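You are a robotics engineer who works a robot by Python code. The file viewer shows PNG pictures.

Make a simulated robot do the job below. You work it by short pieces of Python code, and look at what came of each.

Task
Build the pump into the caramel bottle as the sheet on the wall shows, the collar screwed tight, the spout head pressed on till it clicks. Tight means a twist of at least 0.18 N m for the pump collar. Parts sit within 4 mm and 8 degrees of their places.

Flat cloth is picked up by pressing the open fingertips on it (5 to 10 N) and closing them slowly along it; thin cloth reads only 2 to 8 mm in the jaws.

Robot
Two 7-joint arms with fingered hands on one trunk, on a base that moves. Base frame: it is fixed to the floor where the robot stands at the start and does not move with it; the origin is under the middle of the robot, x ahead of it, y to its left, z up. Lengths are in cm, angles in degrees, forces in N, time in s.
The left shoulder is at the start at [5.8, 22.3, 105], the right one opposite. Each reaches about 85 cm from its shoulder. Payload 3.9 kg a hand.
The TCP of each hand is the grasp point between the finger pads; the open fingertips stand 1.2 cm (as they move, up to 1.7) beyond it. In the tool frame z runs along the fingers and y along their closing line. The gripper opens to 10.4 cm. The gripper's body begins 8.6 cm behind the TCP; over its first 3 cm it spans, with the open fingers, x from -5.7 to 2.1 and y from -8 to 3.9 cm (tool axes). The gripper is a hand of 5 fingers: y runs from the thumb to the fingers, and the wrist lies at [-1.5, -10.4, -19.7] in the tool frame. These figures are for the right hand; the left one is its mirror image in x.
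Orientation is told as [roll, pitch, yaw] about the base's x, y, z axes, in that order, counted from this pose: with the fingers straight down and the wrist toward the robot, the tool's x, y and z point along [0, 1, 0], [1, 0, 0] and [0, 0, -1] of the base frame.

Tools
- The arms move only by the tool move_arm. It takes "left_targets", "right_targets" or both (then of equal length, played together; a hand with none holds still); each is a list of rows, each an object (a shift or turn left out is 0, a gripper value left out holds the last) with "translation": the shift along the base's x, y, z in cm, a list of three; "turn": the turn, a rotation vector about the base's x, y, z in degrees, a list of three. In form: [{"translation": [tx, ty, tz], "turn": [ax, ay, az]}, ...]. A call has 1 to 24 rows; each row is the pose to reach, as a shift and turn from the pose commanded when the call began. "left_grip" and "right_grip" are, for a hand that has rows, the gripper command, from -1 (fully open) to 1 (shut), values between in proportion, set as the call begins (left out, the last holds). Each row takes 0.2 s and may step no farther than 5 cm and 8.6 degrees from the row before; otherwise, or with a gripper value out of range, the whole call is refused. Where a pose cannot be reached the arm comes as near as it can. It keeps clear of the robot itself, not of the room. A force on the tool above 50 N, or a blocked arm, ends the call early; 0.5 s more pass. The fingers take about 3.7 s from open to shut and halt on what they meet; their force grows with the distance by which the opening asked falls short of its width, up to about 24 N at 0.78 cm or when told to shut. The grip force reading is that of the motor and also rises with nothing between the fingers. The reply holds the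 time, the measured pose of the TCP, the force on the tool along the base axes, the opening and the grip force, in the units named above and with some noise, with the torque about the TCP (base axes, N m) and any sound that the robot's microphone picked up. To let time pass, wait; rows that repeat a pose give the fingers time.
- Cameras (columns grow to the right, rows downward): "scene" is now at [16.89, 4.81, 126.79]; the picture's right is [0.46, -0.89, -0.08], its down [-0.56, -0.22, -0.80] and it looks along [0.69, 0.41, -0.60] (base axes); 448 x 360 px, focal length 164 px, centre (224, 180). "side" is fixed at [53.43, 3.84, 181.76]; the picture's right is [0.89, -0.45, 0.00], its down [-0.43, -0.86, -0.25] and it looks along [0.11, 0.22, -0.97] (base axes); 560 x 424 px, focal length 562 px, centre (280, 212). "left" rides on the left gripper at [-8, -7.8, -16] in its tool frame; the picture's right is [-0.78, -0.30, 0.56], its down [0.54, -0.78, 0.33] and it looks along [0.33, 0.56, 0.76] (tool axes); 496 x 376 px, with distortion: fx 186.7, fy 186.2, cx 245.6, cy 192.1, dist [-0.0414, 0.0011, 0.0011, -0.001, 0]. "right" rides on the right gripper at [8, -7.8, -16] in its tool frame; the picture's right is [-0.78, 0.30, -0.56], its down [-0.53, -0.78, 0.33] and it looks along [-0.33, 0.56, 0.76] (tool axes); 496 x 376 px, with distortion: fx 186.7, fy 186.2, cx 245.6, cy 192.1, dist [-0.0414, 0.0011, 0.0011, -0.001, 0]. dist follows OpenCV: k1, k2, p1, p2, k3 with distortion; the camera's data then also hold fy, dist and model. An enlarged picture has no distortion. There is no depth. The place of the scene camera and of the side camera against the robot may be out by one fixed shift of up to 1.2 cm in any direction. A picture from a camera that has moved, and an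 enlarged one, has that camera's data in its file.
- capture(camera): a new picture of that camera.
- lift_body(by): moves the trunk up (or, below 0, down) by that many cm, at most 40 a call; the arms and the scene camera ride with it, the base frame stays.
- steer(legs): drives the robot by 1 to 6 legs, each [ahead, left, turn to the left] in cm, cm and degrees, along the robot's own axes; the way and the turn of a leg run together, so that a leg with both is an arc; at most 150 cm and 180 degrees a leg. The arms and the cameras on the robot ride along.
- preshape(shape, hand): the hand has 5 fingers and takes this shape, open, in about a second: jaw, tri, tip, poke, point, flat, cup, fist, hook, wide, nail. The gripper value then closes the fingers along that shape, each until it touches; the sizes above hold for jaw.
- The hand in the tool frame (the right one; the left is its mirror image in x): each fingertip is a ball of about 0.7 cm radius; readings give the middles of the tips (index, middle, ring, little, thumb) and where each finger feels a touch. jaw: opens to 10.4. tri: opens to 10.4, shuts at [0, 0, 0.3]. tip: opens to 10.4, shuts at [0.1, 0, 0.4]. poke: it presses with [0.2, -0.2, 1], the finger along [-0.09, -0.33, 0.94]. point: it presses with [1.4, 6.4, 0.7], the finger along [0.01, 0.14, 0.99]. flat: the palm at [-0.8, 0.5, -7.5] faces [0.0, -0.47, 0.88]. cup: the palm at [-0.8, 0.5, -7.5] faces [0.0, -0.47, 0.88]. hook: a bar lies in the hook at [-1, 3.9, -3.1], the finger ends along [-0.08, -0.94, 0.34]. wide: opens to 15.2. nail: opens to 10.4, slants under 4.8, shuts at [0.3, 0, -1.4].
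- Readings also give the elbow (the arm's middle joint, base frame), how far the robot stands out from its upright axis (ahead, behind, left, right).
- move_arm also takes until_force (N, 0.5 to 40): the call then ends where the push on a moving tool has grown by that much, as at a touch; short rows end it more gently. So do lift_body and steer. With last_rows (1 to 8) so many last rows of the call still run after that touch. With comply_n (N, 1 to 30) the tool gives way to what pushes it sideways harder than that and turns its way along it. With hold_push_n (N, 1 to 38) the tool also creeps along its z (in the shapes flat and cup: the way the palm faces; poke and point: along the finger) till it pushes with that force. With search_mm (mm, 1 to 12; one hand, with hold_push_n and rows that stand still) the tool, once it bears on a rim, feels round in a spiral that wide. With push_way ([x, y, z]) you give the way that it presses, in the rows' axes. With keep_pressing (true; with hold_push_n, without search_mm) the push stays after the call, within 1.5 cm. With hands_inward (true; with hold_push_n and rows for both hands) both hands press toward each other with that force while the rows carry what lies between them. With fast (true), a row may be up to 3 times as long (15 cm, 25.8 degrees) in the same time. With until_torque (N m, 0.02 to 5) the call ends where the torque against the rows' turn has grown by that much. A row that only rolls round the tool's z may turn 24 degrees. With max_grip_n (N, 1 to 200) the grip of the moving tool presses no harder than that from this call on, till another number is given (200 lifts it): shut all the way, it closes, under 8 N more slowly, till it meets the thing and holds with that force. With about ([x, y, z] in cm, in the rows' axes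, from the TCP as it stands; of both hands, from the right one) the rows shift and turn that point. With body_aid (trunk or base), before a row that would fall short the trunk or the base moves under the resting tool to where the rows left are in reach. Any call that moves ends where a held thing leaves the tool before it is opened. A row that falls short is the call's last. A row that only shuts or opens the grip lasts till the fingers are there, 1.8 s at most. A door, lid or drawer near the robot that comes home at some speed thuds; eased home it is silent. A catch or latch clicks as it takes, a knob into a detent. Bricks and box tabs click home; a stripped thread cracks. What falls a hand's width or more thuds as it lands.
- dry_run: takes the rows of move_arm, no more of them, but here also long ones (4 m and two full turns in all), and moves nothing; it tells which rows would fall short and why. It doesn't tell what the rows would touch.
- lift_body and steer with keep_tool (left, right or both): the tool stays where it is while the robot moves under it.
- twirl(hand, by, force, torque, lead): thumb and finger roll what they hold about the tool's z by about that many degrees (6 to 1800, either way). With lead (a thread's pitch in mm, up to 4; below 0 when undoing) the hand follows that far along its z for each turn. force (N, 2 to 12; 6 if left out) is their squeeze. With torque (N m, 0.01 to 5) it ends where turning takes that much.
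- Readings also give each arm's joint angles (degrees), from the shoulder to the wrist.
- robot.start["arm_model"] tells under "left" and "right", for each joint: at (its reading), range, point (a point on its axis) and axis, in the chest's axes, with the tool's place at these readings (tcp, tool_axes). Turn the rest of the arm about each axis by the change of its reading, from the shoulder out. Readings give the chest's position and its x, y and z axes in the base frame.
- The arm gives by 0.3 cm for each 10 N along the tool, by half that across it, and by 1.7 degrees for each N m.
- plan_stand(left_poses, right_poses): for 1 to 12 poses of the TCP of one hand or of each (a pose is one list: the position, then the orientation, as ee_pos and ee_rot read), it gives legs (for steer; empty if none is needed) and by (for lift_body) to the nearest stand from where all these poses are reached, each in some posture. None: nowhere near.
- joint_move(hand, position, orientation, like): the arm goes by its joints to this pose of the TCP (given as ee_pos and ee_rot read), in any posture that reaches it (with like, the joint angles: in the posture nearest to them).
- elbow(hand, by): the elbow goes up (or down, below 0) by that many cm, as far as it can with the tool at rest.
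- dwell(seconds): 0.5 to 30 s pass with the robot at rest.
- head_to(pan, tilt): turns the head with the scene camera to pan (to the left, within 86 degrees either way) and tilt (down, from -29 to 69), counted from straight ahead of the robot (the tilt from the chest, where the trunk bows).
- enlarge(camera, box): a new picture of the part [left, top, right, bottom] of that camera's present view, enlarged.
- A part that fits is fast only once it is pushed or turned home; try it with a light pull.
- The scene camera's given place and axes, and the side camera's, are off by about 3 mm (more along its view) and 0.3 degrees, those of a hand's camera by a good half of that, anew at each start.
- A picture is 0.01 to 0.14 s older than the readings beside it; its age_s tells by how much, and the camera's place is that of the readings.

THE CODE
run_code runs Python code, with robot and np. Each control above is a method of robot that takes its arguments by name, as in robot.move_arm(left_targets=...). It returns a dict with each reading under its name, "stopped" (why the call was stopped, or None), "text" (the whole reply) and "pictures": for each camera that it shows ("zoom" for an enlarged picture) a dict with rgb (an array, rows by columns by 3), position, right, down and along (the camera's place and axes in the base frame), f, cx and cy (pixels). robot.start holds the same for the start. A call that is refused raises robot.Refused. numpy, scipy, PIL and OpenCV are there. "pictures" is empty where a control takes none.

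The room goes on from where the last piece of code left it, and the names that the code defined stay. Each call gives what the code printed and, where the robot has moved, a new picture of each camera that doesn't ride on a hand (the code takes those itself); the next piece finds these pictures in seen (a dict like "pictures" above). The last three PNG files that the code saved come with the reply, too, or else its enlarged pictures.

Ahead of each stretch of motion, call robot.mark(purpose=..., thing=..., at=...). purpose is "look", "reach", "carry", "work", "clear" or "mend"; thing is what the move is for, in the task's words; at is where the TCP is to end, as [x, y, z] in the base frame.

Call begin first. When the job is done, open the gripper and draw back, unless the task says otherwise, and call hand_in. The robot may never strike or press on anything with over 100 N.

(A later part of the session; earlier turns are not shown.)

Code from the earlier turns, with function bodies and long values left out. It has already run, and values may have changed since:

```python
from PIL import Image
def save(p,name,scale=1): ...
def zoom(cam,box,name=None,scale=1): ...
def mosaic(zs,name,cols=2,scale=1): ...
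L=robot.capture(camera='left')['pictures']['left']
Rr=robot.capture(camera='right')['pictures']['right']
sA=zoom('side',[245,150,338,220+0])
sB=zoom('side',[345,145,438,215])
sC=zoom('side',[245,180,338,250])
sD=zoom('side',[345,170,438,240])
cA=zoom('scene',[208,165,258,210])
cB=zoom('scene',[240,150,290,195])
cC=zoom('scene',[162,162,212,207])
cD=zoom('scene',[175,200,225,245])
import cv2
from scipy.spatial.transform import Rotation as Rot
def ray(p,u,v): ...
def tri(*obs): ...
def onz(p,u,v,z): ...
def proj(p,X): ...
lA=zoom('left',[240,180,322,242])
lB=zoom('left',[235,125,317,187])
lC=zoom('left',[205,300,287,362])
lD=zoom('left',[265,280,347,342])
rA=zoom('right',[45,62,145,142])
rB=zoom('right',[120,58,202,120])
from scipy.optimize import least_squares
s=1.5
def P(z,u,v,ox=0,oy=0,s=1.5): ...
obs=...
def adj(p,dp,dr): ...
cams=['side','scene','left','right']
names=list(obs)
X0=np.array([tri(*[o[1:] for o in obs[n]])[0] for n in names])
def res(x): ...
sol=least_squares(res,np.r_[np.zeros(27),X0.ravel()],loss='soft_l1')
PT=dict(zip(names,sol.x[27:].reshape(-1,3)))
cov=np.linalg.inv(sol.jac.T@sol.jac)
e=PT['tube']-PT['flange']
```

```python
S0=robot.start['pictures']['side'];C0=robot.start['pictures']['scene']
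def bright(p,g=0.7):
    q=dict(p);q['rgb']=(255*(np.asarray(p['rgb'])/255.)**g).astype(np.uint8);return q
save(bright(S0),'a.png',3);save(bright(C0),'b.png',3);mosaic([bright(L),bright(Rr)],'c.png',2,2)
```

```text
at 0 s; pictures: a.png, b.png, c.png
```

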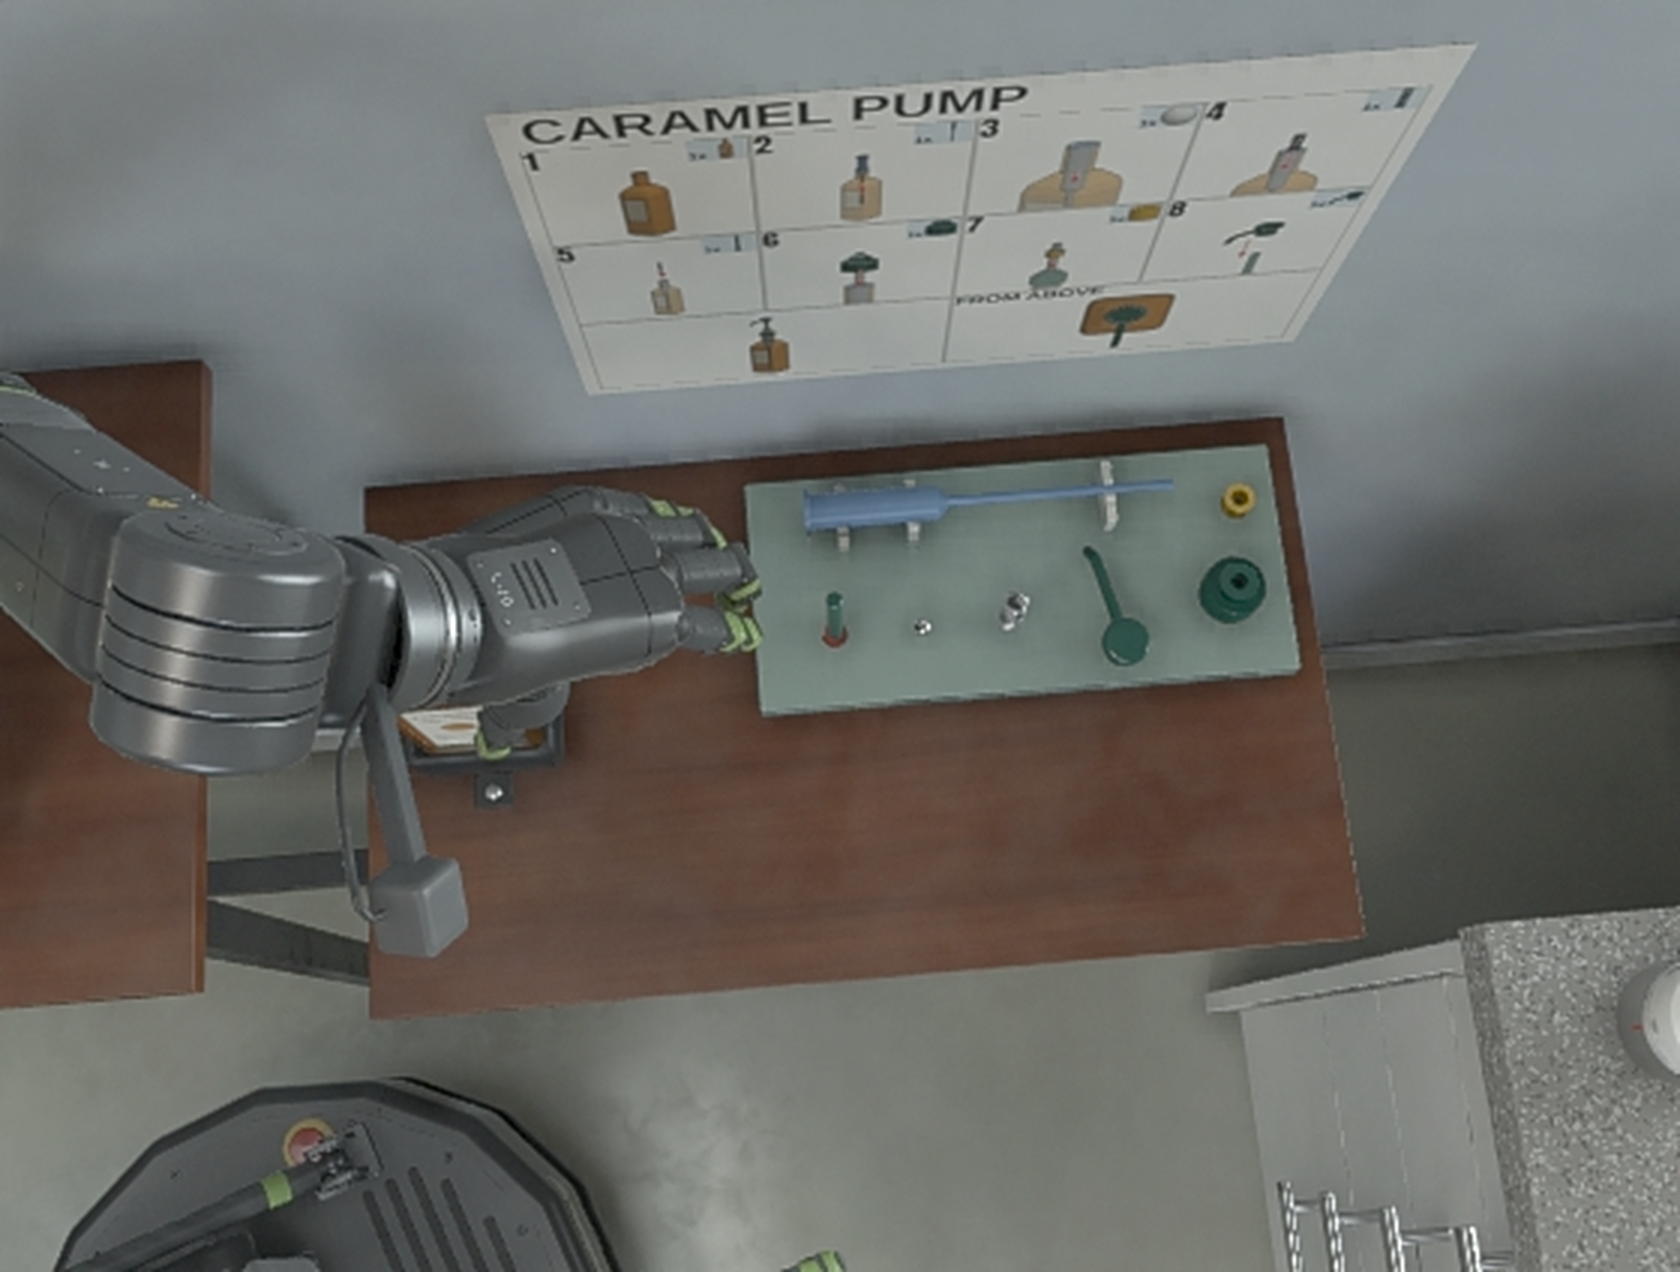

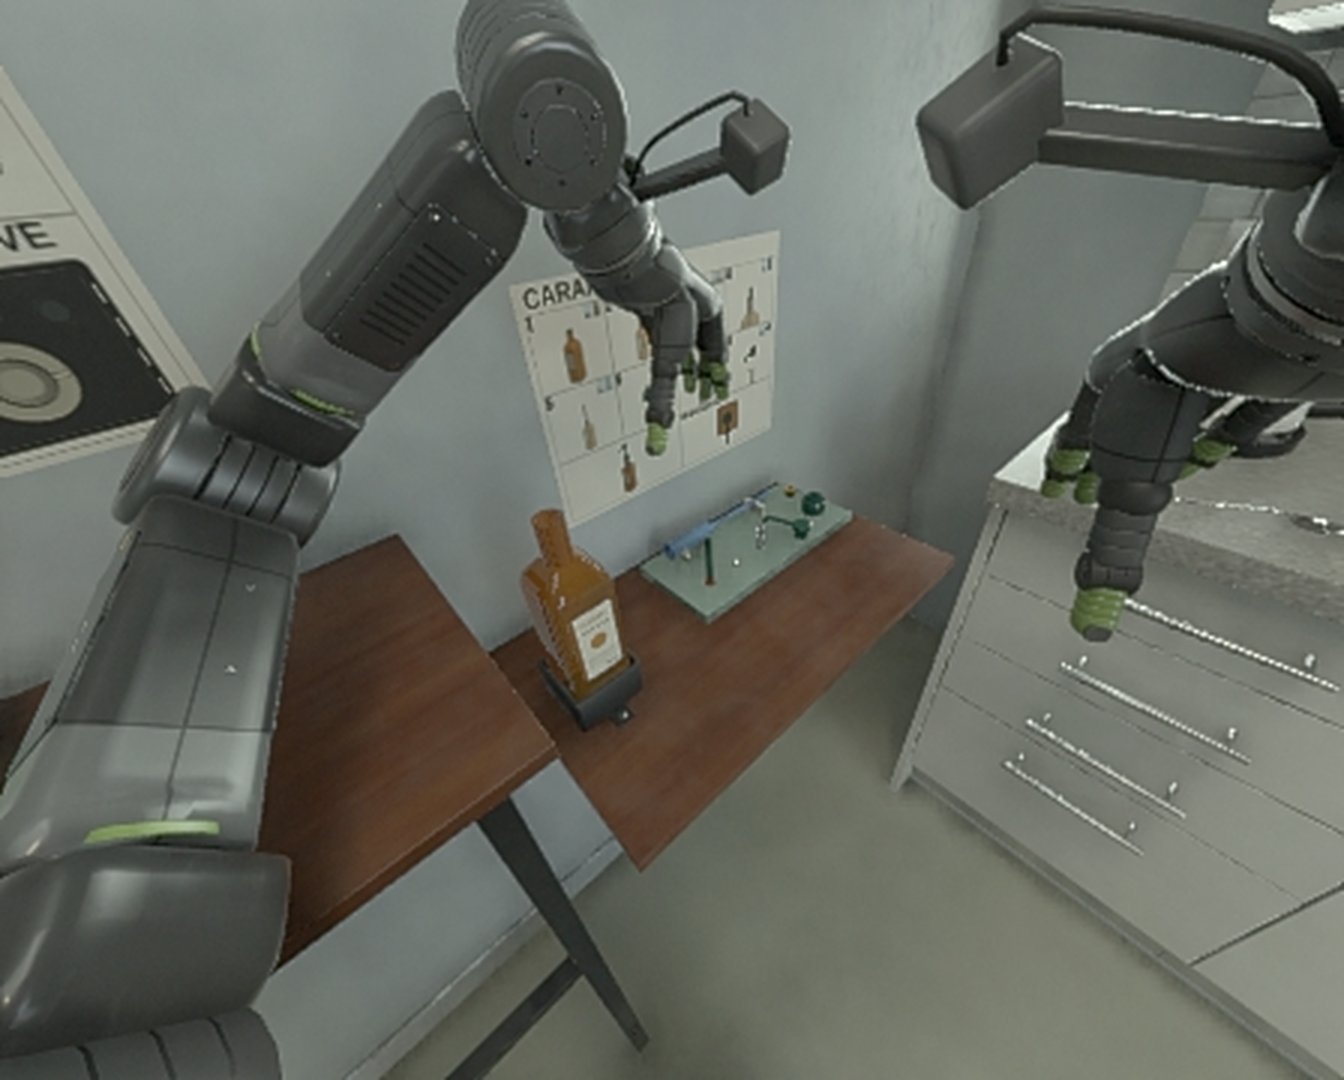

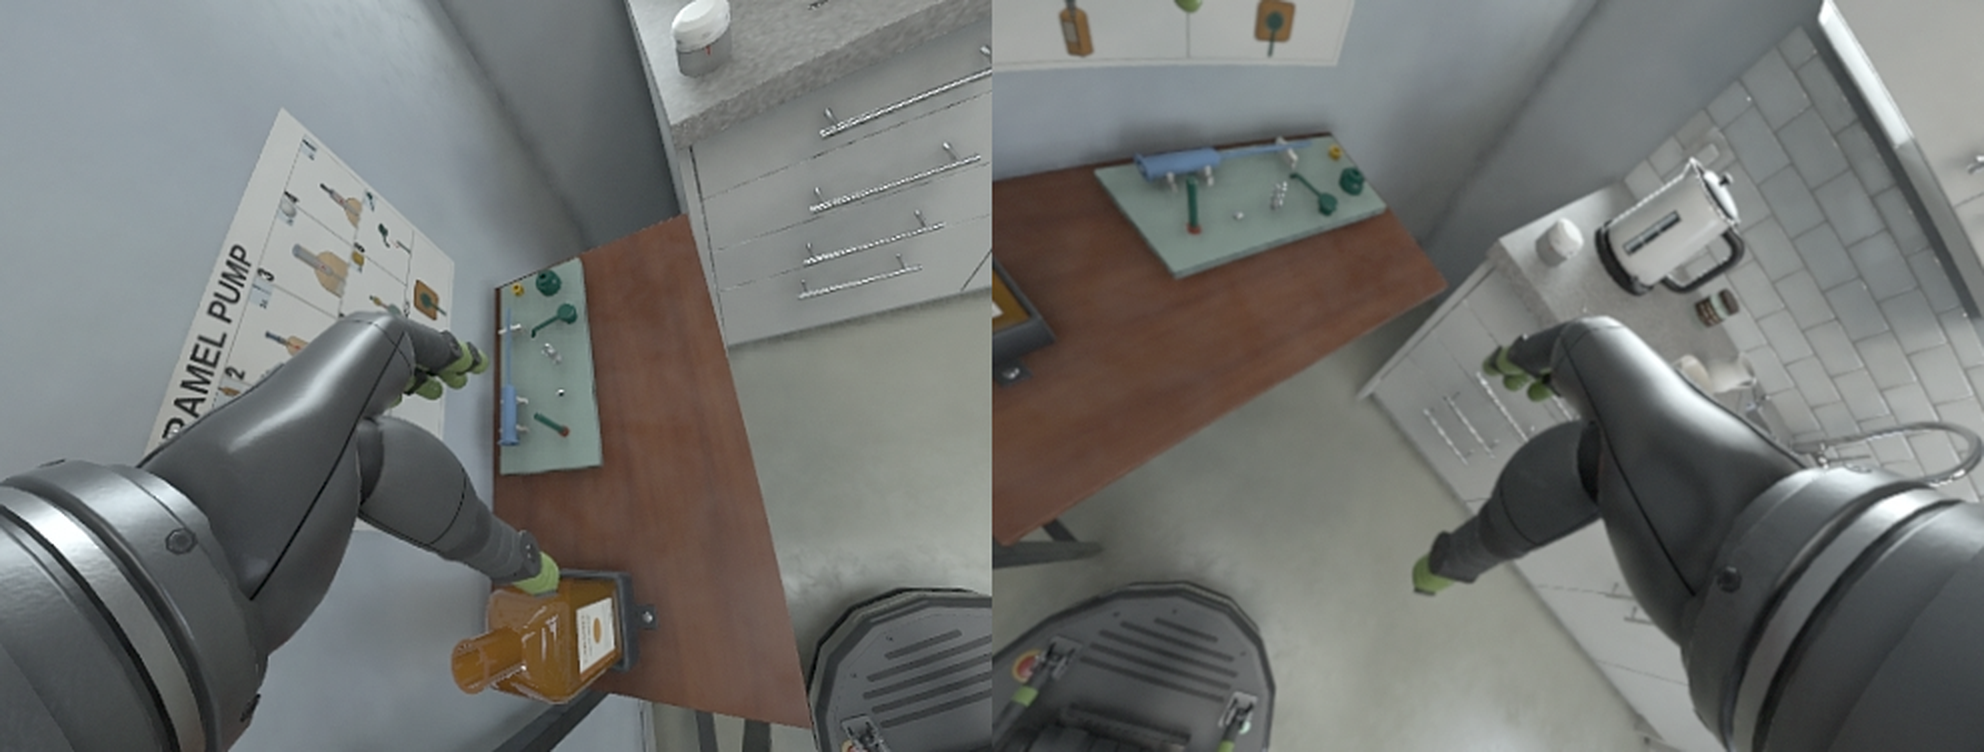

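```python
CAL={k:(sol.x[3:27].reshape(4,6)[i,:3]+(sol.x[:3] if i<2 else 0),sol.x[3:27].reshape(4,6)[i,3:]) for i,k in enumerate(cams)}
Sa=adj(S0,*CAL['side']);Ca=adj(C0,*CAL['scene'])
th=np.radians(-21.97);U=np.array([np.cos(th),np.sin(th),0]);V=np.array([-np.sin(th),np.cos(th),0]);Z=np.array([0,0,1.])
def uv(X): X=np.array(X,float);return np.array([X@U,X@V,X[2]])
def xyz(u,v,z): return u*U+v*V+z*Z
def t2(n,a,b):
    X,e=tri((Sa,a[0]/3,a[1]/3),(Ca,b[0]/3,b[1]/3));print(n,X,uv(X),e)
t2('posterTL',(485,116),(510,285));t2('posterTR',(1477,43),(779,231));t2('posterBL',(588,394),(567,528));t2('posterBR',(1295,341),(773,428))
t2('shelfFL',(371,1019),(641,866));t2('shelfFR',(1364,937),(953,556));t2('shelfBR',(1284,418),(774,483))
t2('ltabFR',(194,991),(556,746));t2('ltabBR',(201,360),(398,535))
t2('counter corner',(1465,928),(994,478));t2('counter foot',(1207,1008),(897,790))
print('leg foot',onz(Ca,641/3,1048/3,0),uv(onz(Ca,641/3,1048/3,0)))
print('counter front2',uv(onz(Sa,1545/3,1272/3,92)),uv(onz(Ca,1344/3,1060/3,0)))
print('skirting',uv(onz(Sa,1500/3,657/3,0)))
for n in names: print(n,uv(PT[n]))
for zz in (20,30):
  print([ (onz(Sa,a/3,b/3,zz)[:2]) for a,b in [(55,1272),(80,1215),(160,1135),(265,1088),(400,1077),(500,1110),(580,1185),(620,1272)]])
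print(uv(robot.start['left_elbow']))
```

```text
posterTL [ 57.27  44.26 119.99] [ 36.56  62.47 119.99] [0.04 0.04]
posterTR [ 96.14  28.82 119.83] [ 78.38  62.7  119.83] [0. 0.]
posterBL [57.24 44.59 90.  ] [36.4  62.76 90.  ] [0.18 0.18]
posterBR [96.32 28.58 89.9 ] [78.63 62.54 89.9 ] [0.14 0.14]
shelfFL [29.3  18.66 77.65] [20.19 28.27 77.65] [0.13 0.13]
shelfFR [85.49 -3.75 78.19] [80.69 28.5  78.19] [0.23 0.23]
shelfBR [98.65 28.06 77.3 ] [80.99 62.93 77.3 ] [0.35 0.35]
ltabFR [27.13 20.55 99.48] [17.47 29.21 99.48] [0.05 0.05]
ltabBR [39.33 51.17 99.44] [17.33 62.16 99.44] [0.01 0.01]
counter corner [86.4  -5.18 91.47] [82.07 27.52 91.47] [0.11 0.11]
counter foot [90.64 -8.45  2.08] [87.22 26.07  2.08] [0.25 0.25]
leg foot [23.81 25.89  0.  ] [12.4  32.92  0.  ]
counter front2 [82.87 10.27 92.  ] [100.47 -46.58  -0.  ]
skirting [125.39  61.63  -0.  ]
ball [55.58 49.55 79.94]
piston [50.05 49.56 87.7 ]
FL [45.08 45.05 79.43]
BL [45.1  60.03 79.41]
FR [78.98 45.09 79.53]
BR [79.01 60.02 79.5 ]
ring [76.39 56.08 80.99]
collar [75.16 50.18 82.61]
head [67.92 47.2  81.78]
tube [72.04 57.01 82.  ]
flange [48.76 57.03 81.91]
neck [ 27.94  47.24 103.21]
bolt [28.04 41.5  78.55]
labTR [30.51 43.43 93.67]
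labBR [30.48 43.34 84.81]
FLb [45.09 45.08 77.84]
sprT [61.14 49.6  84.13]
sprB [61.16 49.59 79.57]
[array([-18.01,  19.46]), array([-14.28,  23.07]), array([-5.25, 26.37]), array([ 4.97, 25.94]), array([16.57, 21.22]), array([23.7 , 14.33]), array([27.59,  4.96]), array([27.71, -3.51])]
[array([-13.63,  18.46]), array([-10.14,  21.85]), array([-1.66, 24.95]), array([ 7.93, 24.54]), array([18.82, 20.11]), array([25.51, 13.65]), array([29.15,  4.86]), array([29.27, -3.09])]
[  9.04  52.09 113.76]
at 0 s; pictures: none, as the robot has not moved
```

```python
AM=robot.start['arm_model']
R0=np.array([[0,1,0],[1,0,0],[0,0,-1.]]).T
def Rtool(rpy): return Rot.from_euler('xyz',rpy,degrees=True).as_matrix()@R0
def rpy(R): return Rot.from_matrix(R@R0.T).as_euler('xyz',degrees=True)
def rv(ax,deg): ax=np.array(ax,float);return Rot.from_rotvec(ax/np.linalg.norm(ax)*np.radians(deg)).as_matrix()
def Rpsi(psi): return Rtool([0,0,psi+np.degrees(th)])
def rod(a,t):
    K=np.array([[0,-a[2],a[1]],[a[2],0,-a[0]],[-a[1],a[0],0]]);return np.eye(3)+np.sin(t)*K+(1-np.cos(t))*K@K
_am={h:dict(at=np.array(AM[h]['at']),pt=np.array(AM[h]['point']),ax=np.array(AM[h]['axis'])/np.linalg.norm(AM[h]['axis'],axis=1)[:,None],rng=np.array(AM[h]['range']),tcp=np.array(AM[h]['tcp']),R=np.array(AM[h]['tool_axes']).T) for h in AM}
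def fk(h,q):
    m=_am[h];R=np.eye(3);t=np.zeros(3);pts=[];axs=[]
    for i in range(7):
        pts.append(R@m['pt'][i]+t);axs.append(R@m['ax'][i])
        Ri=rod(m['ax'][i],np.radians(q[i]-m['at'][i]));ti=m['pt'][i]-Ri@m['pt'][i]
        t=R@ti+t;R=R@Ri
    return R@m['tcp']+t,R@m['R'],np.array(pts),np.array(axs)
def ik(h,p,R,q0,it=60,center=0.15):
    m=_am[h];q=np.array(q0,float);lo,hi=m['rng'].T
    for k in range(it):
        t,Rc,pts,axs=fk(h,q)
        e=np.r_[(p-t)/30,Rot.from_matrix(R@Rc.T).as_rotvec()]
        J=np.vstack([np.cross(axs,t-pts).T/30,axs.T])
        Ji=J.T@np.linalg.inv(J@J.T+1e-3*np.eye(6))
        g=np.exp(-(q-lo)/15)-np.exp(-(hi-q)/15)
        dq=Ji@e+(center*3*(np.eye(7)-Ji@J)@g if k<it-6 else 0)
        n=np.abs(dq).max()
        if n>0.35:dq*=0.35/n
        q=np.clip(q+np.degrees(dq),lo,hi)
    t,Rc,pts,axs=fk(h,q)
    err=np.linalg.norm(p-t)+np.degrees(np.linalg.norm(Rot.from_matrix(R@Rc.T).as_rotvec()))/5
    return q,err,np.minimum(q-lo,hi-q).min(),pts
def chest(u,v,head_uv,z,pitch=5):
    Rz=rv(Z,head_uv+np.degrees(th));return xyz(u,v,z)+Rz@np.array([2.1,0,0]),Rz@rv([0,1,0],pitch)
def Rh(az): # hand level, x up, fingers along azimuth az (from +u)
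    z=np.cos(np.radians(az))*U+np.sin(np.radians(az))*V;x=Z;return np.array([x,np.cross(z,x),z]).T
poses={'hous':(xyz(52,57,82.3),Rpsi(90)),'hTop':(xyz(28,47.2,126),Rh(150)),'hIn':(xyz(28,47.2,106),Rh(150)),
'ball':(xyz(55.6,49.6,80),Rpsi(90)),'n90':(xyz(28,47.2,105),Rpsi(90)),'n130':(xyz(28,47.2,114),Rpsi(130)),'n180':(xyz(28,47.2,112),Rpsi(180)),'n40':(xyz(28,47.2,104),Rpsi(40)),
'collar':(xyz(75.2,50.2,81),Rpsi(70)),'ring':(xyz(76.4,56.1,80.5),Rpsi(70)),'head':(xyz(67.9,47.2,81.5),Rpsi(17))}
q0=np.array(robot.start['right_joint angles'])
import time;t0=time.time()
for st in [(38,0,90,122),(32,0,70,122),(30,2,60,122),(32,0,70,115),(32,5,70,125),(38,0,70,122),(25,0,50,122)]:
    cp,cR=chest(*st);print(st)
    for n,(p,R) in poses.items():
        q,err,mg,pts=ik('right',cR.T@(p-cp),cR.T@R,q0)
        print('  ',n,q.round(0),round(err,1),round(mg),uv(cp+cR@pts[3]).round(0))
print(time.time()-t0)
print(robot.plan_stand(right_poses=[list(p)+list(rpy(R)) for p,R in poses.values()]))
```

```text
(38, 0, 90, 122)
   hous [  80.   35. -106.   95. -145.   57.  -96.] 0.0 19 [ 78.  33. 114.]
   hTop [ 136.   10. -118.  130. -163.   80.   38.] 0.0 1 [ 64.  31. 142.]
   hIn [ 123.  -23. -147.  120. -164.   97.   76.] 1.6 0 [ 47.  33. 134.]
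   ball [  72.   46. -104.  109. -157.   61.  -92.] 0.0 7 [ 83.  28. 112.]
   n90 [ 114.    1. -103.  100. -110.   80.  -77.] 0.0 24 [ 59.  37. 132.]
   n130 [ 116.   13.  -91.   99.  -98.   65. -128.] 0.0 36 [ 66.  36. 133.]
   n180 [  89.    9.  -63.   84.  -88.   79. -172.] 6.6 0 [ 64.  38. 119.]
   n40 [ 117.  -16. -111.   77.  -87.   98.  -43.] 0.0 7 [ 49.  35. 133.]
   collar [  64.   67.  -91.  104. -152.   54.  -96.] 0.0 12 [ 90.  18. 114.]
   ring [  71.   60.  -95.   90. -144.   48. -102.] 0.0 20 [ 88.  22. 114.]
   head [  86.   43. -117.  104. -129.   90.  -34.] 0.0 25 [ 81.  31. 117.]
(32, 0, 70, 122)
   hous [  80.   14. -105.   75. -135.   46. -116.] 0.0 29 [ 72.  25. 113.]
   hTop [ 117.    9. -103.  123. -164.   67.   20.] 5.2 0 [ 69.  25. 134.]
   hIn [ 125.  -23. -147.  116. -164.   90.   80.] 15.6 0 [ 51.  28. 135.]
   ball [  75.   28. -103.   92. -146.   50. -111.] 0.0 18 [ 77.  20. 111.]
   n90 [ 110.  -10.  -97.   92. -113.   76.  -92.] 0.0 13 [ 59.  30. 130.]
   n130 [ 114.   -1.  -89.   88.  -91.   60. -145.] 0.0 22 [ 63.  28. 132.]
   n180 [  90.  -11.  -61.   65.  -86.   85. -172.] 11.5 0 [ 58.  31. 120.]
   n40 [ 112.  -23. -102.   71.  -99.   98.  -55.] 4.1 0 [ 51.  29. 130.]
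   collar [  77.   42. -100.   82. -138.   44. -114.] 0.0 26 [ 82.  14. 113.]
   ring [  78.   31. -102.   63. -127.   38. -125.] 0.0 37 [ 79.  19. 113.]
   head [  85.   23. -114.   84. -129.   83.  -51.] 0.0 32 [ 76.  23. 116.]
(30, 2, 60, 122)
   hous [  80.    5. -104.   68. -131.   44. -125.] 0.0 28 [ 69.  23. 113.]
   hTop [  94.    5.  -83.  121. -164.   63.   -7.] 5.4 0 [ 70.  24. 121.]
   hIn [   0.  -19.  -41.  112. -162.   36. -123.] 0.0 2 [41.  1. 91.]
   ball [  76.   19. -104.   86. -142.   46. -118.] 0.0 22 [ 75.  17. 111.]
   n90 [ 109.  -16.  -95.   91. -114.   74.  -96.] 0.0 7 [ 58.  27. 129.]
   n130 [ 114.   -7.  -87.   86.  -88.   58. -151.] 0.0 16 [ 62.  25. 132.]
   n180 [  91.  -20.  -61.   59.  -85.   86. -172.] 13.1 0 [ 56.  28. 121.]
   n40 [ 113.  -23.  -99.   73. -101.   98.  -57.] 9.8 0 [ 54.  28. 130.]
   collar [  79.   30. -102.   73. -132.   40. -122.] 0.0 32 [ 79.  13. 113.]
   ring [  79.   18. -104.   51. -117.   35. -137.] 0.0 35 [ 75.  18. 112.]
   head [  85.   14. -113.   78. -130.   80.  -58.] 0.0 34 [ 73.  20. 115.]
(32, 0, 70, 115)
   hous [  88.   17. -103.   82. -128.   52. -118.] 0.0 36 [ 73.  25. 110.]
   hTop [ 116.   12.  -89.  119. -162.   64.    6.] 0.0 2 [ 70.  25. 127.]
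   hIn [ 138.  -23. -143.  121. -164.   81.   79.] 11.6 0 [ 50.  24. 134.]
   ball [  83.   30. -102.   99. -139.   55. -112.] 0.0 25 [ 79.  20. 108.]
   n90 [ 120.   -9.  -94.   89. -102.   76.  -97.] 0.0 14 [ 58.  28. 128.]
   n130 [ 119.   -2.  -83.   82.  -84.   66. -151.] 0.0 21 [ 63.  27. 128.]
   n180 [  98.  -15.  -55.   58.  -84.   91. -172.] 11.4 0 [ 56.  31. 117.]
   n40 [ 124.  -23. -101.   68.  -88.   98.  -60.] 3.6 0 [ 50.  27. 129.]
   collar [  84.   45.  -99.   89. -132.   51. -118.] 0.0 32 [ 84.  13. 110.]
   ring [  85.   35. -101.   71. -123.   45. -126.] 0.0 41 [ 81.  18. 110.]
   head [  95.   25. -115.   91. -122.   86.  -52.] 0.0 29 [ 77.  22. 114.]
(32, 5, 70, 125)
   hous [  77.   20. -106.   85. -145.   49. -108.] 0.0 19 [ 74.  28. 114.]
   hTop [ 134.    0. -117.  132. -164.   77.   45.] 5.9 0 [ 63.  28. 145.]
   hIn [ 118.  -23. -147.  122. -164.  101.   77.] 16.6 0 [ 52.  34. 135.]
   ball [  67.   33. -101.   99. -156.   52. -107.] 0.0 8 [ 79.  21. 111.]
   n90 [ 108.   -9. -100.  103. -117.   78.  -81.] 0.0 14 [ 59.  35. 132.]
   n130 [ 113.    2.  -91.  102.  -98.   59. -133.] 0.0 25 [ 65.  32. 135.]
   n180 [  85.   -5.  -65.   83.  -87.   81. -172.] 8.8 0 [ 62.  35. 120.]
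   n40 [ 112.  -23. -104.   83.  -98.   98.  -44.] 2.7 0 [ 51.  34. 133.]
   collar [  68.   48.  -95.   89. -148.   45. -110.] 0.0 16 [ 84.  15. 114.]
   ring [  73.   38. -101.   73. -138.   39. -116.] 0.0 26 [ 81.  20. 114.]
   head [  82.   27. -117.   93. -134.   84.  -45.] 0.0 30 [ 78.  26. 117.]
(38, 0, 70, 122)
   hous [  80.    7. -106.   73. -136.   50. -111.] 0.0 28 [ 74.  27. 113.]
   hTop [ 131.   -5. -110.  115. -164.   67.   36.] 2.1 0 [ 65.  25. 140.]
   hIn [ 121.  -23. -143.  111. -164.   87.   70.] 17.8 0 [ 57.  28. 134.]
   ball [  78.   19. -108.   91. -148.   54. -101.] 0.0 16 [ 80.  23. 112.]
   n90 [ 108.  -20.  -95.   82. -113.   78.  -93.] 0.0 3 [ 59.  30. 128.]
   n130 [ 115.  -10.  -89.   81.  -91.   60. -143.] 0.0 13 [ 64.  29. 133.]
   n180 [  93.  -20.  -64.   56.  -85.   81. -172.] 11.5 0 [ 59.  31. 122.]
   n40 [ 110.  -23.  -99.   61. -101.  101.  -56.] 14.9 0 [ 57.  30. 129.]
   collar [  78.   37. -103.   87. -143.   50. -104.] 0.0 21 [ 87.  16. 113.]
   ring [  79.   28. -104.   69. -134.   44. -113.] 0.0 30 [ 84.  20. 113.]
   head [  86.   15. -116.   84. -126.   86.  -46.] 0.0 29 [ 78.  25. 116.]
(25, 0, 50, 122)
   hous [  78.  -11. -104.   42. -110.   36. -154.] 0.0 12 [ 59.  19. 112.]
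   hTop [  65.   -6.  -61.  112. -164.   52.  -51.] 0.1 0 [ 61.  15. 107.]
   hIn [  17.  -13.  -48.  103. -154.   33. -112.] 0.0 10 [44.  2. 91.]
   ball [  78.    6. -107.   67. -125.   35. -138.] 0.0 29 [ 67.  13. 112.]
   n90 [ 106.  -19.  -93.   84. -114.   69. -109.] 0.0 4 [ 55.  21. 127.]
   n130 [ 109.  -14.  -83.   75.  -85.   61. -168.] 0.0 4 [ 58.  20. 129.]
   n180 [ 100.  -23.  -56.   19.  -77.   93. -172.] 30.7 0 [ 54.  22. 125.]
   n40 [ 110.  -23.  -97.   69. -107.   95.  -67.] 13.4 0 [ 53.  21. 129.]
   collar [  79.    8. -104.   41. -104.   32. -155.] 0.0 17 [ 68.  12. 112.]
   ring [  74.  -15.  -92.    2.  -81.   32. -172.] 12.6 0 [ 57.  19. 111.]
   head [  81.   -0. -109.   55. -130.   72.  -75.] 0.0 23 [ 65.  16. 113.]
2.446294069290161
{'stopped': None, 'text': 'legs: [[22.5, -7.5, 0.0], [0.0, 0.0, 60.0]]\nby: 0.0', 'legs': [[22.5, -7.5, 0.0], [0.0, 0.0, 60.0]], 'by': 0.0, 'pictures': {}}
at 0 s; pictures: scene, side
```

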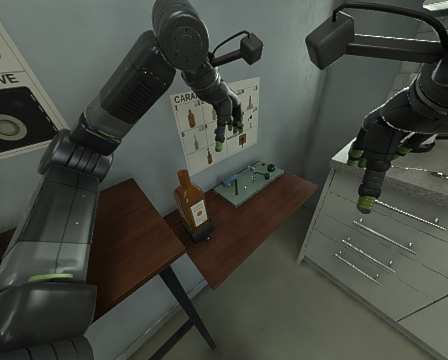

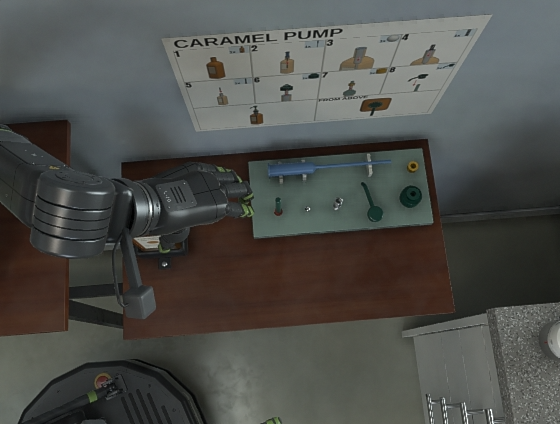

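```python
def track(h,st,seq,q0,verbose=False,pitch=5):
    cp,cR=chest(*st,pitch=pitch);q=np.array(q0,float);out=[]
    t,Rc,_,_=fk(h,q);pp=cp+cR@t;Rp=cR@Rc
    for n,p,R in seq:
        w=Rot.from_matrix(R@Rp.T).as_rotvec();N=4;mm=99;ee=0
        for k in range(1,N+1):
            q,err,mg,pts=ik(h,cR.T@(pp+(p-pp)*k/N-cp),cR.T@Rot.from_rotvec(w*k/N).as_matrix()@Rp,q,it=14)
            mm=min(mm,mg);ee=max(ee,err)
        pp,Rp=p,R;out.append(mm-ee*3)
        if verbose:print('  ',n,q.round(0),round(ee,1),round(mm),uv(cp+cR@pts[3]).round(0))
    return np.array(out)
seq=[('hous',xyz(52,57,82.3),Rpsi(90)),('up',xyz(50,50,100),Rpsi(90)),('hTop',xyz(28,47.2,126),Rh(180)),('hIn',xyz(28,47.2,106),Rh(180)),('back',xyz(38,46,106),Rh(180)),
('ball',xyz(55.6,49.6,80),Rpsi(70)),('n90',xyz(28,47.2,105),Rpsi(90)),('n130',xyz(28,47.2,114),Rpsi(130)),
('collar',xyz(75.2,50.2,81),Rpsi(50)),('n150',xyz(28,47.2,104),Rpsi(150)),('n50',xyz(28,47.2,104),Rpsi(50)),('ring',xyz(76.4,56.1,80.5),Rpsi(60)),('n110',xyz(28,47.2,112),Rpsi(110)),('head',xyz(67.9,47.2,81.5),Rpsi(-10)),('n153',xyz(28,47.2,113),Rpsi(153))]
t0=time.time();resu=[]
for u in (22,28,34):
  for v in (-3,3):
    for hd in (80,92):
      for z in (106,114,122):
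        o=track('right',(u,v,hd,z),seq,q0);resu.append((o.min(),(u,v,hd,z),o))
resu.sort(key=lambda a:-a[0])
for a in resu[:14]:print(round(a[0]),a[1],a[2].round(0))
track('right',resu[0][1],seq,q0,True);print(time.time()-t0)
```

```text
8 (28, 3, 92, 114) [18. 14. 12.  8. 10. 10. 12. 26. 11. 12. 22. 19. 17. 13.  9.]
7 (34, 3, 92, 114) [20. 15. 14. 10.  8.  7. 16. 34. 11. 11. 19. 21. 17. 17. 12.]
6 (28, 3, 92, 106) [21. 20. 20.  8.  6.  8. 11. 31. 15. 14. 19. 20. 20. 11.  6.]
6 (34, 3, 80, 122) [20. 23. 19. 19. 24.  6. 17. 24. 16. 17.  6. 23. 24. 23.  8.]
5 (34, -3, 92, 122) [22. 24. 21. 20. 27.  6. 15. 37. 18. 14. 19. 25. 25. 22.  5.]
5 (34, 3, 80, 114) [27. 25. 24. 19. 17. 15. 22. 25. 21. 14.  8. 27. 27. 20.  5.]
5 (34, 3, 92, 106) [23. 20. 22. 10.  5.  5. 14. 32. 13. 13. 18. 22. 20. 13.  9.]
4 (22, 3, 92, 122) [16. 15.  8.  8. 18.  5. 11. 15. 12. 10. 14. 18. 13.  9.  4.]
4 (28, 3, 80, 122) [22. 23. 18. 18. 25.  6. 14. 31. 18. 12. 16. 24. 25. 23.  4.]
3 (34, -3, 92, 114) [26. 28. 26. 21. 20. 14. 25. 32. 24. 10. 19. 27. 30. 19.  3.]
2 (28, 3, 80, 114) [26. 24. 21. 18. 19. 15. 23. 31. 21.  9. 18. 30. 27. 21.  2.]
2 (34, 3, 80, 106) [29. 30. 31. 19. 15. 15. 22. 25. 23. 10.  8. 27. 27. 18.  2.]
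1 (28, -3, 92, 122) [23. 26. 20. 20. 28.  8. 15. 33. 21.  8. 23. 26. 27. 23.  1.]
0 (28, 3, 92, 122) [16. 13.  8.  8. 17.  0.  7. 21. 11. 15. 21. 20. 14. 13.  9.]
   hous [  89.   59. -105.  111. -137.   57. -107.] 0.0 18 [ 76.  29. 111.]
   up [ 106.   65.  -90.  130. -114.   80. -111.] 0.0 14 [ 78.  26. 117.]
   hTop [  92.   55.  -61.  132. -131.   35.  -38.] 0.0 12 [ 75.  31. 114.]
   hIn [  27.   39.  -31.  133. -138.   31.  -80.] 0.0 8 [70. 22. 90.]
   back [  16.   67.  -23.  134.  -99.    9. -104.] 0.0 10 [ 80.  15. 101.]
   ball [  41.   62.  -56.  125. -154.   82. -100.] 0.0 10 [ 78.  21. 101.]
   n90 [ 123.   22.  -97.  118. -102.   86.  -81.] 0.0 12 [ 60.  37. 128.]
   n130 [ 123.   32.  -85.  111.  -86.   73. -134.] 0.0 26 [ 65.  35. 128.]
   collar [  82.   84. -101.  110. -140.   62.  -92.] 0.0 11 [ 82.  16. 112.]
   n150 [ 105.   36.  -83.  115.  -91.   64. -155.] 0.0 12 [ 67.  37. 119.]
   n50 [ 134.    6. -110.  106.  -83.   93.  -47.] 0.0 22 [ 51.  36. 134.]
   ring [  88.   77. -106.   97. -133.   50. -106.] 0.0 19 [ 81.  20. 112.]
   n110 [ 124.   28.  -87.  114.  -94.   82. -109.] 0.0 17 [ 63.  36. 128.]
   head [ 100.   60. -120.  108. -113.   98.  -27.] 0.0 13 [ 77.  29. 114.]
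   n153 [ 115.   34.  -79.  107.  -77.   70. -163.] 0.0 9 [ 66.  37. 124.]
12.766139030456543
at 0 s; pictures: none, as the robot has not moved
```

```python
from PIL import ImageDraw
def overlay(p,polys,scale=2,g=0.75,cols=None,dots=False):
    im=Image.fromarray(bright(p,g)['rgb']);im=im.resize((int(im.width*scale),int(im.height*scale)),Image.LANCZOS);d=ImageDraw.Draw(im)
    for i,X in enumerate(polys):
        X=np.atleast_2d(np.array(X,float));D=X-p['position'];ok=(D@p['along'])/np.linalg.norm(D,axis=1)>0.4
        if ok.sum()==0: continue
        q=np.atleast_2d(proj(p,X[ok]))*scale;c=(cols[i] if cols else 'red')
        if len(q)==1 or dots:
            for a in q:d.ellipse([a[0]-1.2,a[1]-1.2,a[0]+1.2,a[1]+1.2],fill=c)
        else:d.line([tuple(a) for a in q],fill=c)
    return {'rgb':np.array(im)}
goal=xyz(32,-1.5,0)[:2]-np.array([-0.01,0.34]);T=np.radians(67)
def Vm(t): return np.eye(2) if t==0 else np.array([[np.sin(t),-(1-np.cos(t))],[1-np.cos(t),np.sin(t)]])/t
leg=np.linalg.solve(Vm(T),goal);print(leg)
polys=[]
foot=np.array([[29,0],[26,13],[18,21],[0,28],[-30,28],[-42,15],[-42,-15],[-30,-28],[0,-28],[18,-21],[26,-13],[29,0]])
foot=np.vstack([np.linspace(foot[i],foot[i+1],6) for i in range(len(foot)-1)])
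for f in np.linspace(0,1,11):
    c=np.array([-0.01,0.34])+Vm(T*f)@leg*f;Rz=rv(Z,np.degrees(T*f))[:2,:2]
    pts=np.array([[59.5,25.5],[58.5,27.4],[59.5,21],[27.9,44.6]])@Rz.T+c
    print(round(f,1),uv([*c,0]),(pts@V[:2]).round(1))
    if f in(0.5,1.0): polys.append(np.c_[foot@Rz.T+c,np.zeros(len(foot))])
mosaic([overlay(Rr,polys,1.6,dots=True),overlay(C0,polys,1.6,dots=True)],'a.png')
```

```text
[ 17.72 -29.13]
0.0 [-0.14  0.31  0.  ] [46.2 47.6 42.  52.1]
0.1 [ 2.71 -1.56  0.  ] [49.4 50.5 45.4 51. ]
0.2 [ 5.75 -3.09  0.  ] [52.1 53.1 48.5 49.4]
0.3 [ 8.96 -4.26  0.  ] [54.5 55.3 51.2 47.5]
0.4 [12.27 -5.04  0.  ] [56.5 57.  53.5 45.3]
0.5 [15.66 -5.43  0.  ] [58.  58.3 55.5 42.8]
0.6 [19.07 -5.42  0.  ] [59.1 59.1 57.  40.1]
0.7 [22.45 -5.02  0.  ] [59.7 59.4 58.1 37.1]
0.8 [25.76 -4.22  0.  ] [59.8 59.3 58.6 33.9]
0.9 [28.96 -3.04  0.  ] [59.3 58.6 58.7 30.6]
1.0 [32.  -1.5  0. ] [58.4 57.5 58.4 27.2]
at 0 s; pictures: a.png
```

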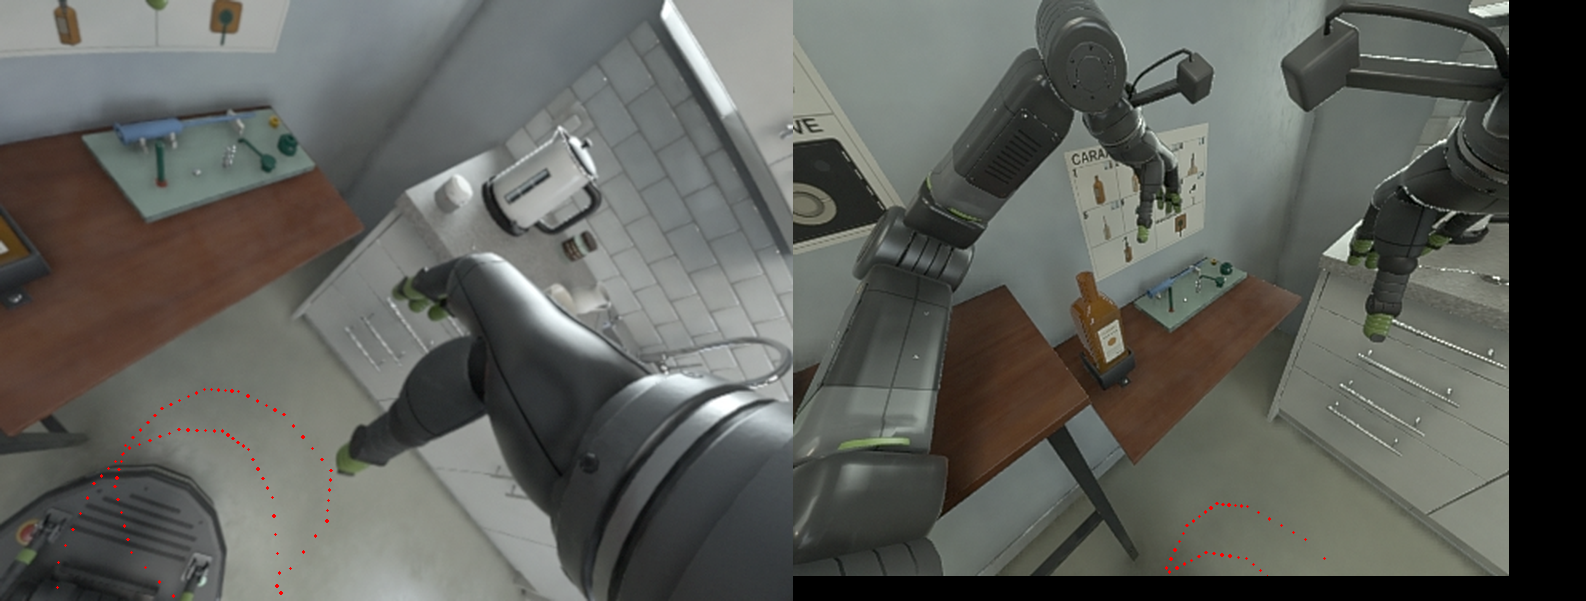

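```python
robot.mark(purpose='reach',thing='pump housing',at=[43.5,-3.9,121.1])
r=robot.lift_body(by=10);print(r['text'])
```

```text
time_s: 1.9
left_ee_pos: [52.16, 22.48, 121.26]
left_ee_rot: [-0.4, 0.2, 0.1]
left_contact_force: [-0.4, -0.2, 1.1]
left_moment: [0.0, -0.01, 0.01]
left_finger_gap: 10.36
left_grip_force: 0.1
left_shape: jaw
left_fingertips: [[-0.59, 5.75, 0.24], [1.11, 5.96, 0.37], [2.7, 5.96, -0.05], [4.29, 5.71, -1.88], [0.02, -5.89, 0.17]]
left_joint angles: [96.5, 36.6, -45.1, 92.3, 62.9, -111.9, 40.1]
left_elbow: [29.24, 40.82, 118.95]
right_ee_pos: [43.67, -3.91, 120.93]
right_ee_rot: [0.1, 0.0, 0.2]
right_contact_force: [0.9, -0.1, 0.0]
right_moment: [-0.02, -0.03, -0.01]
right_finger_gap: 10.38
right_grip_force: 0.1
right_shape: jaw
right_fingertips: [[0.57, 5.72, 0.22], [-1.08, 5.92, 0.42], [-2.86, 5.89, 0.02], [-4.35, 5.69, -1.87], [0.01, -5.9, 0.25]]
right_joint angles: [122.8, 24.4, -78.2, 102.0, -94.6, 99.9, -103.4]
right_elbow: [28.8, -34.16, 131.2]
trunk travel left (down, up): [-27.4, 11.7]
robot x, y, heading: [-0.01, 0.34, 0.0]
stands out: [59.8, 38.1, 48.9, 40.4]
chest position: [-1.24, 0.09, 116.01]
chest axes: [[0.9986, 0.0, -0.0531], [0.0, 1.0, -0.0007], [0.0531, 0.0007, 0.9986]]
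head pan, tilt: [27.5, 28.0]
at 2 s; pictures: scene, side
```

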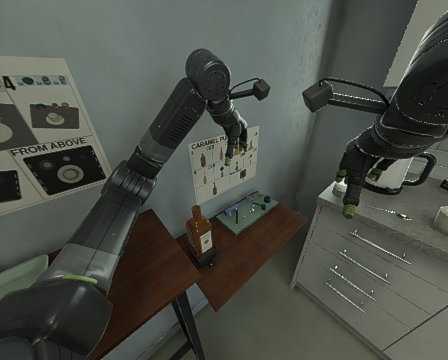

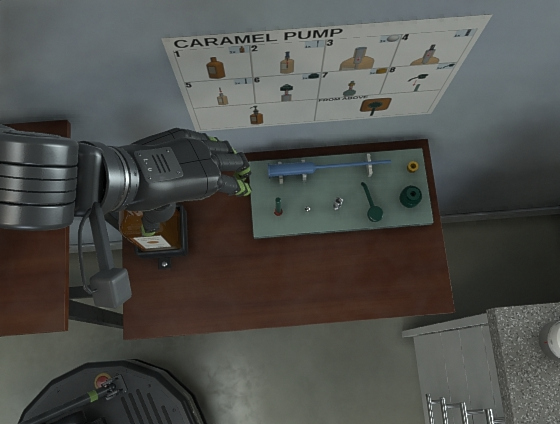

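```python
def chest(u,v,head_uv,z,pitch=3):
    Rz=rv(Z,head_uv+np.degrees(th));return xyz(u,v,z)+Rz@np.array([-1.24,-0.25,0]),Rz@rv([0,1,0],3)
q0=np.array(r['right_joint angles'])
seq[-2]=('head',xyz(67.9,47.2,81.5),Rpsi(-15));seq[-1]=('n148',xyz(28,47.2,113),Rpsi(148))
for st in [(32,-1.5,89,116),(36,-1.5,92,116),(38,-1.5,95,116),(33,3,88,116),(34,5,88,116)]:
    print(st,track('right',st,seq,q0).round(0))
C1=adj(seen['scene'],*CAL['scene'])
print('other tray',uv(onz(C1,47,262,101)),uv(onz(C1,40,254,101)))
# left park before the drive
cp=np.array(r['chest position']);cR=np.array(r['chest axes']).T
for p,yaw in (([44,28,112],-60),([42,28,112],-70),([44,30,114],-50)):
    q,err,mg,pts=ik('left',cR.T@(np.array(p)-cp),cR.T@Rtool([0,0,yaw]),r['left_joint angles']);print(q.round(0),err,mg,cp+cR@pts[3],uv(cp+cR@pts[3]))
```

```text
(32, -1.5, 89, 116) [30. 33. 30. 26. 28. 15. 24. 27. 27.  4. 19. 29. 35. 21.  4.]
(36, -1.5, 92, 116) [30. 32. 25. 20. 25. 14. 24. 31. 25.  9. 15. 28. 33. 20.  8.]
(38, -1.5, 95, 116) [29. 30. 21. 16. 23. 13. 25. 33. 24. 12. 15. 27. 32. 19. 11.]
(33, 3, 88, 116) [27. 25. 22. 20. 19. 11. 22. 34. 21. 13. 16. 29. 27. 20. 12.]
(34, 5, 88, 116) [25. 21. 19. 16. 15. 10. 21. 33. 17. 18. 15. 27. 23. 20. 16.]
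other tray [-10.78  57.51 101.  ] [-12.39  62.01 101.  ]
[ 99.  67. -68. 100. 112. -82. -22.] 1.288842636376307e-14 32.681224832517486 [ 16.93  51.74 118.03] [ -3.66  54.31 118.03]
[ 99.  68. -68. 100. 118. -85. -32.] 1.8990705982220096e-14 29.874354738712867 [ 16.46  51.96 118.09] [ -4.17  54.34 118.09]
[102.  69. -68. 100. 109. -83. -14.] 2.076833824885932e-14 31.870298243238466 [ 15.69  52.25 118.76] [ -5.    54.33 118.76]
at 2 s; pictures: none, as the robot has not moved
```

```python
goal=xyz(37,-1.0,0)[:2]-np.array([-0.01,0.34]);T=np.radians(71)
leg=np.linalg.solve(Vm(T),goal);print(leg)
mx=0
for f in np.linspace(0,1,21):
    c=np.array([-0.01,0.34])+Vm(T*f)@leg*f;Rz=rv(Z,np.degrees(T*f))[:2,:2]
    pts=np.array([[59.8,25.2],[58.8,27.1],[59.8,21]])@Rz.T+c;mx=max(mx,(pts@V[:2]).max())
print(mx)
assert mx<60
robot.mark(purpose='reach',thing='pump housing',at=[*(c+Rz@np.array([43.67,-4.25])),120.9])
r=robot.steer(legs=[[float(leg[0]),float(leg[1]),71.0]]);print(r['text'])
if not r['stopped']:
    r=robot.head_to(pan=-8,tilt=42)
print(uv([*r['robot x, y, heading'][:2],0]),uv(r['left_ee_pos']),uv(r['right_ee_pos']))
```

```text
[ 20.13 -34.16]
59.14002414626505
time_s: 5.8
left_ee_pos: [29.05, 42.01, 121.28]
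left_ee_rot: [-0.4, 0.1, 71.6]
left_contact_force: [0.3, 0.5, 0.1]
left_moment: [0.04, 0.03, -0.03]
left_finger_gap: 10.36
left_grip_force: 0.2
left_shape: jaw
left_fingertips: [[-0.59, 5.75, 0.24], [1.11, 5.96, 0.37], [2.7, 5.96, -0.05], [4.29, 5.71, -1.88], [0.02, -5.89, 0.17]]
left_joint angles: [96.7, 36.6, -45.1, 92.3, 62.9, -111.9, 40.1]
left_elbow: [4.29, 26.57, 119.15]
right_ee_pos: [51.24, 25.52, 121.05]
right_ee_rot: [-0.1, 0.0, 71.6]
right_contact_force: [0.3, 0.1, 0.0]
right_moment: [-0.03, 0.04, 0.01]
right_finger_gap: 10.38
right_grip_force: 0.0
right_shape: jaw
right_fingertips: [[0.57, 5.72, 0.22], [-1.08, 5.92, 0.42], [-2.86, 5.89, 0.02], [-4.35, 5.69, -1.87], [0.01, -5.9, 0.25]]
right_joint angles: [122.9, 24.4, -78.2, 102.0, -94.6, 99.8, -103.5]
right_elbow: [74.9, 2.27, 131.55]
trunk travel left (down, up): [-27.4, 11.7]
robot x, y, heading: [33.94, -14.59, 71.5]
stands out: [59.7, 38.1, 48.9, 40.4]
chest position: [33.26, -15.63, 115.91]
chest axes: [[0.3161, 0.9473, -0.0526], [-0.9486, 0.3165, -0.0006], [0.0161, 0.0501, 0.9986]]
head pan, tilt: [27.5, 28.0]
cut short: leg 1
[36.93 -0.83  0.  ] [ 11.23  49.79 121.3 ] [ 37.95  42.79 121.07]
at 7 s; pictures: scene, side
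```

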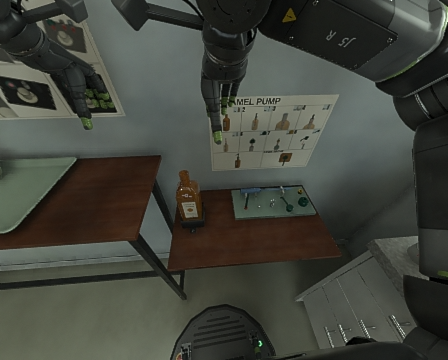

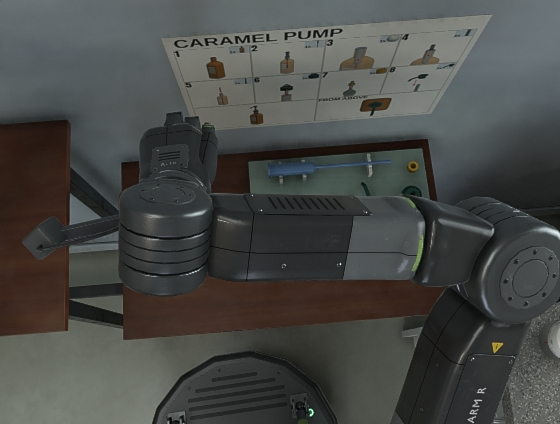

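```python
c=robot.capture(camera='right');print(c.keys(),c['text'])
for i in range(4):
    c=robot.capture(camera='right');print(c['pictures']['right']['position'],c['pictures']['right']['along']*100,c.get('right_ee_pos'))
R1=c['pictures']['right'];L1=robot.capture(camera='left')['pictures']['left']
mosaic([bright(L1),bright(R1)],'a.png',2,1.5)
def zat(cam,X,half=None,k=6):
    p=robot.capture(camera=cam)['pictures'][cam];H,W=p['rgb'].shape[:2]
    c=proj(p,X);w=W/k/2;h=H/k/2
    cx=min(max(c[0],w),W-w);cy=min(max(c[1],h),H-h)
    return zoom(cam,[int(round(cx-w)),int(round(cy-h)),int(round(cx+w)),int(round(cy+h))])
c2A=zat('scene',xyz(54,53,81),k=9);c2B=zat('scene',xyz(71,53,81),k=9);c2C=zat('scene',PT['neck'],k=9)
r2A=zat('right',xyz(54,53,81));r2C=zat('right',PT['neck']);l2C=zat('left',PT['neck']);l2A=zat('left',xyz(54,53,81));l2B=zat('left',xyz(70,53,81))
mosaic([bright(z) for z in (c2A,c2B,c2C,r2C)],'b.png',2,1.5)
mosaic([bright(z) for z in (l2A,l2B,l2C,r2A)],'c.png',2,1.5)
```

```text
dict_keys(['stopped', 'text', 'taken', 'pictures']) taken
[ 41.12  20.71 137.08] [ 49.19  42.32 -76.09] None
[ 41.12  20.71 137.08] [ 49.19  42.32 -76.09] None
[ 41.12  20.71 137.08] [ 49.19  42.32 -76.09] None
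[ 41.12  20.71 137.08] [ 49.19  42.32 -76.09] None
at 7 s; pictures: a.png, b.png, c.png
```

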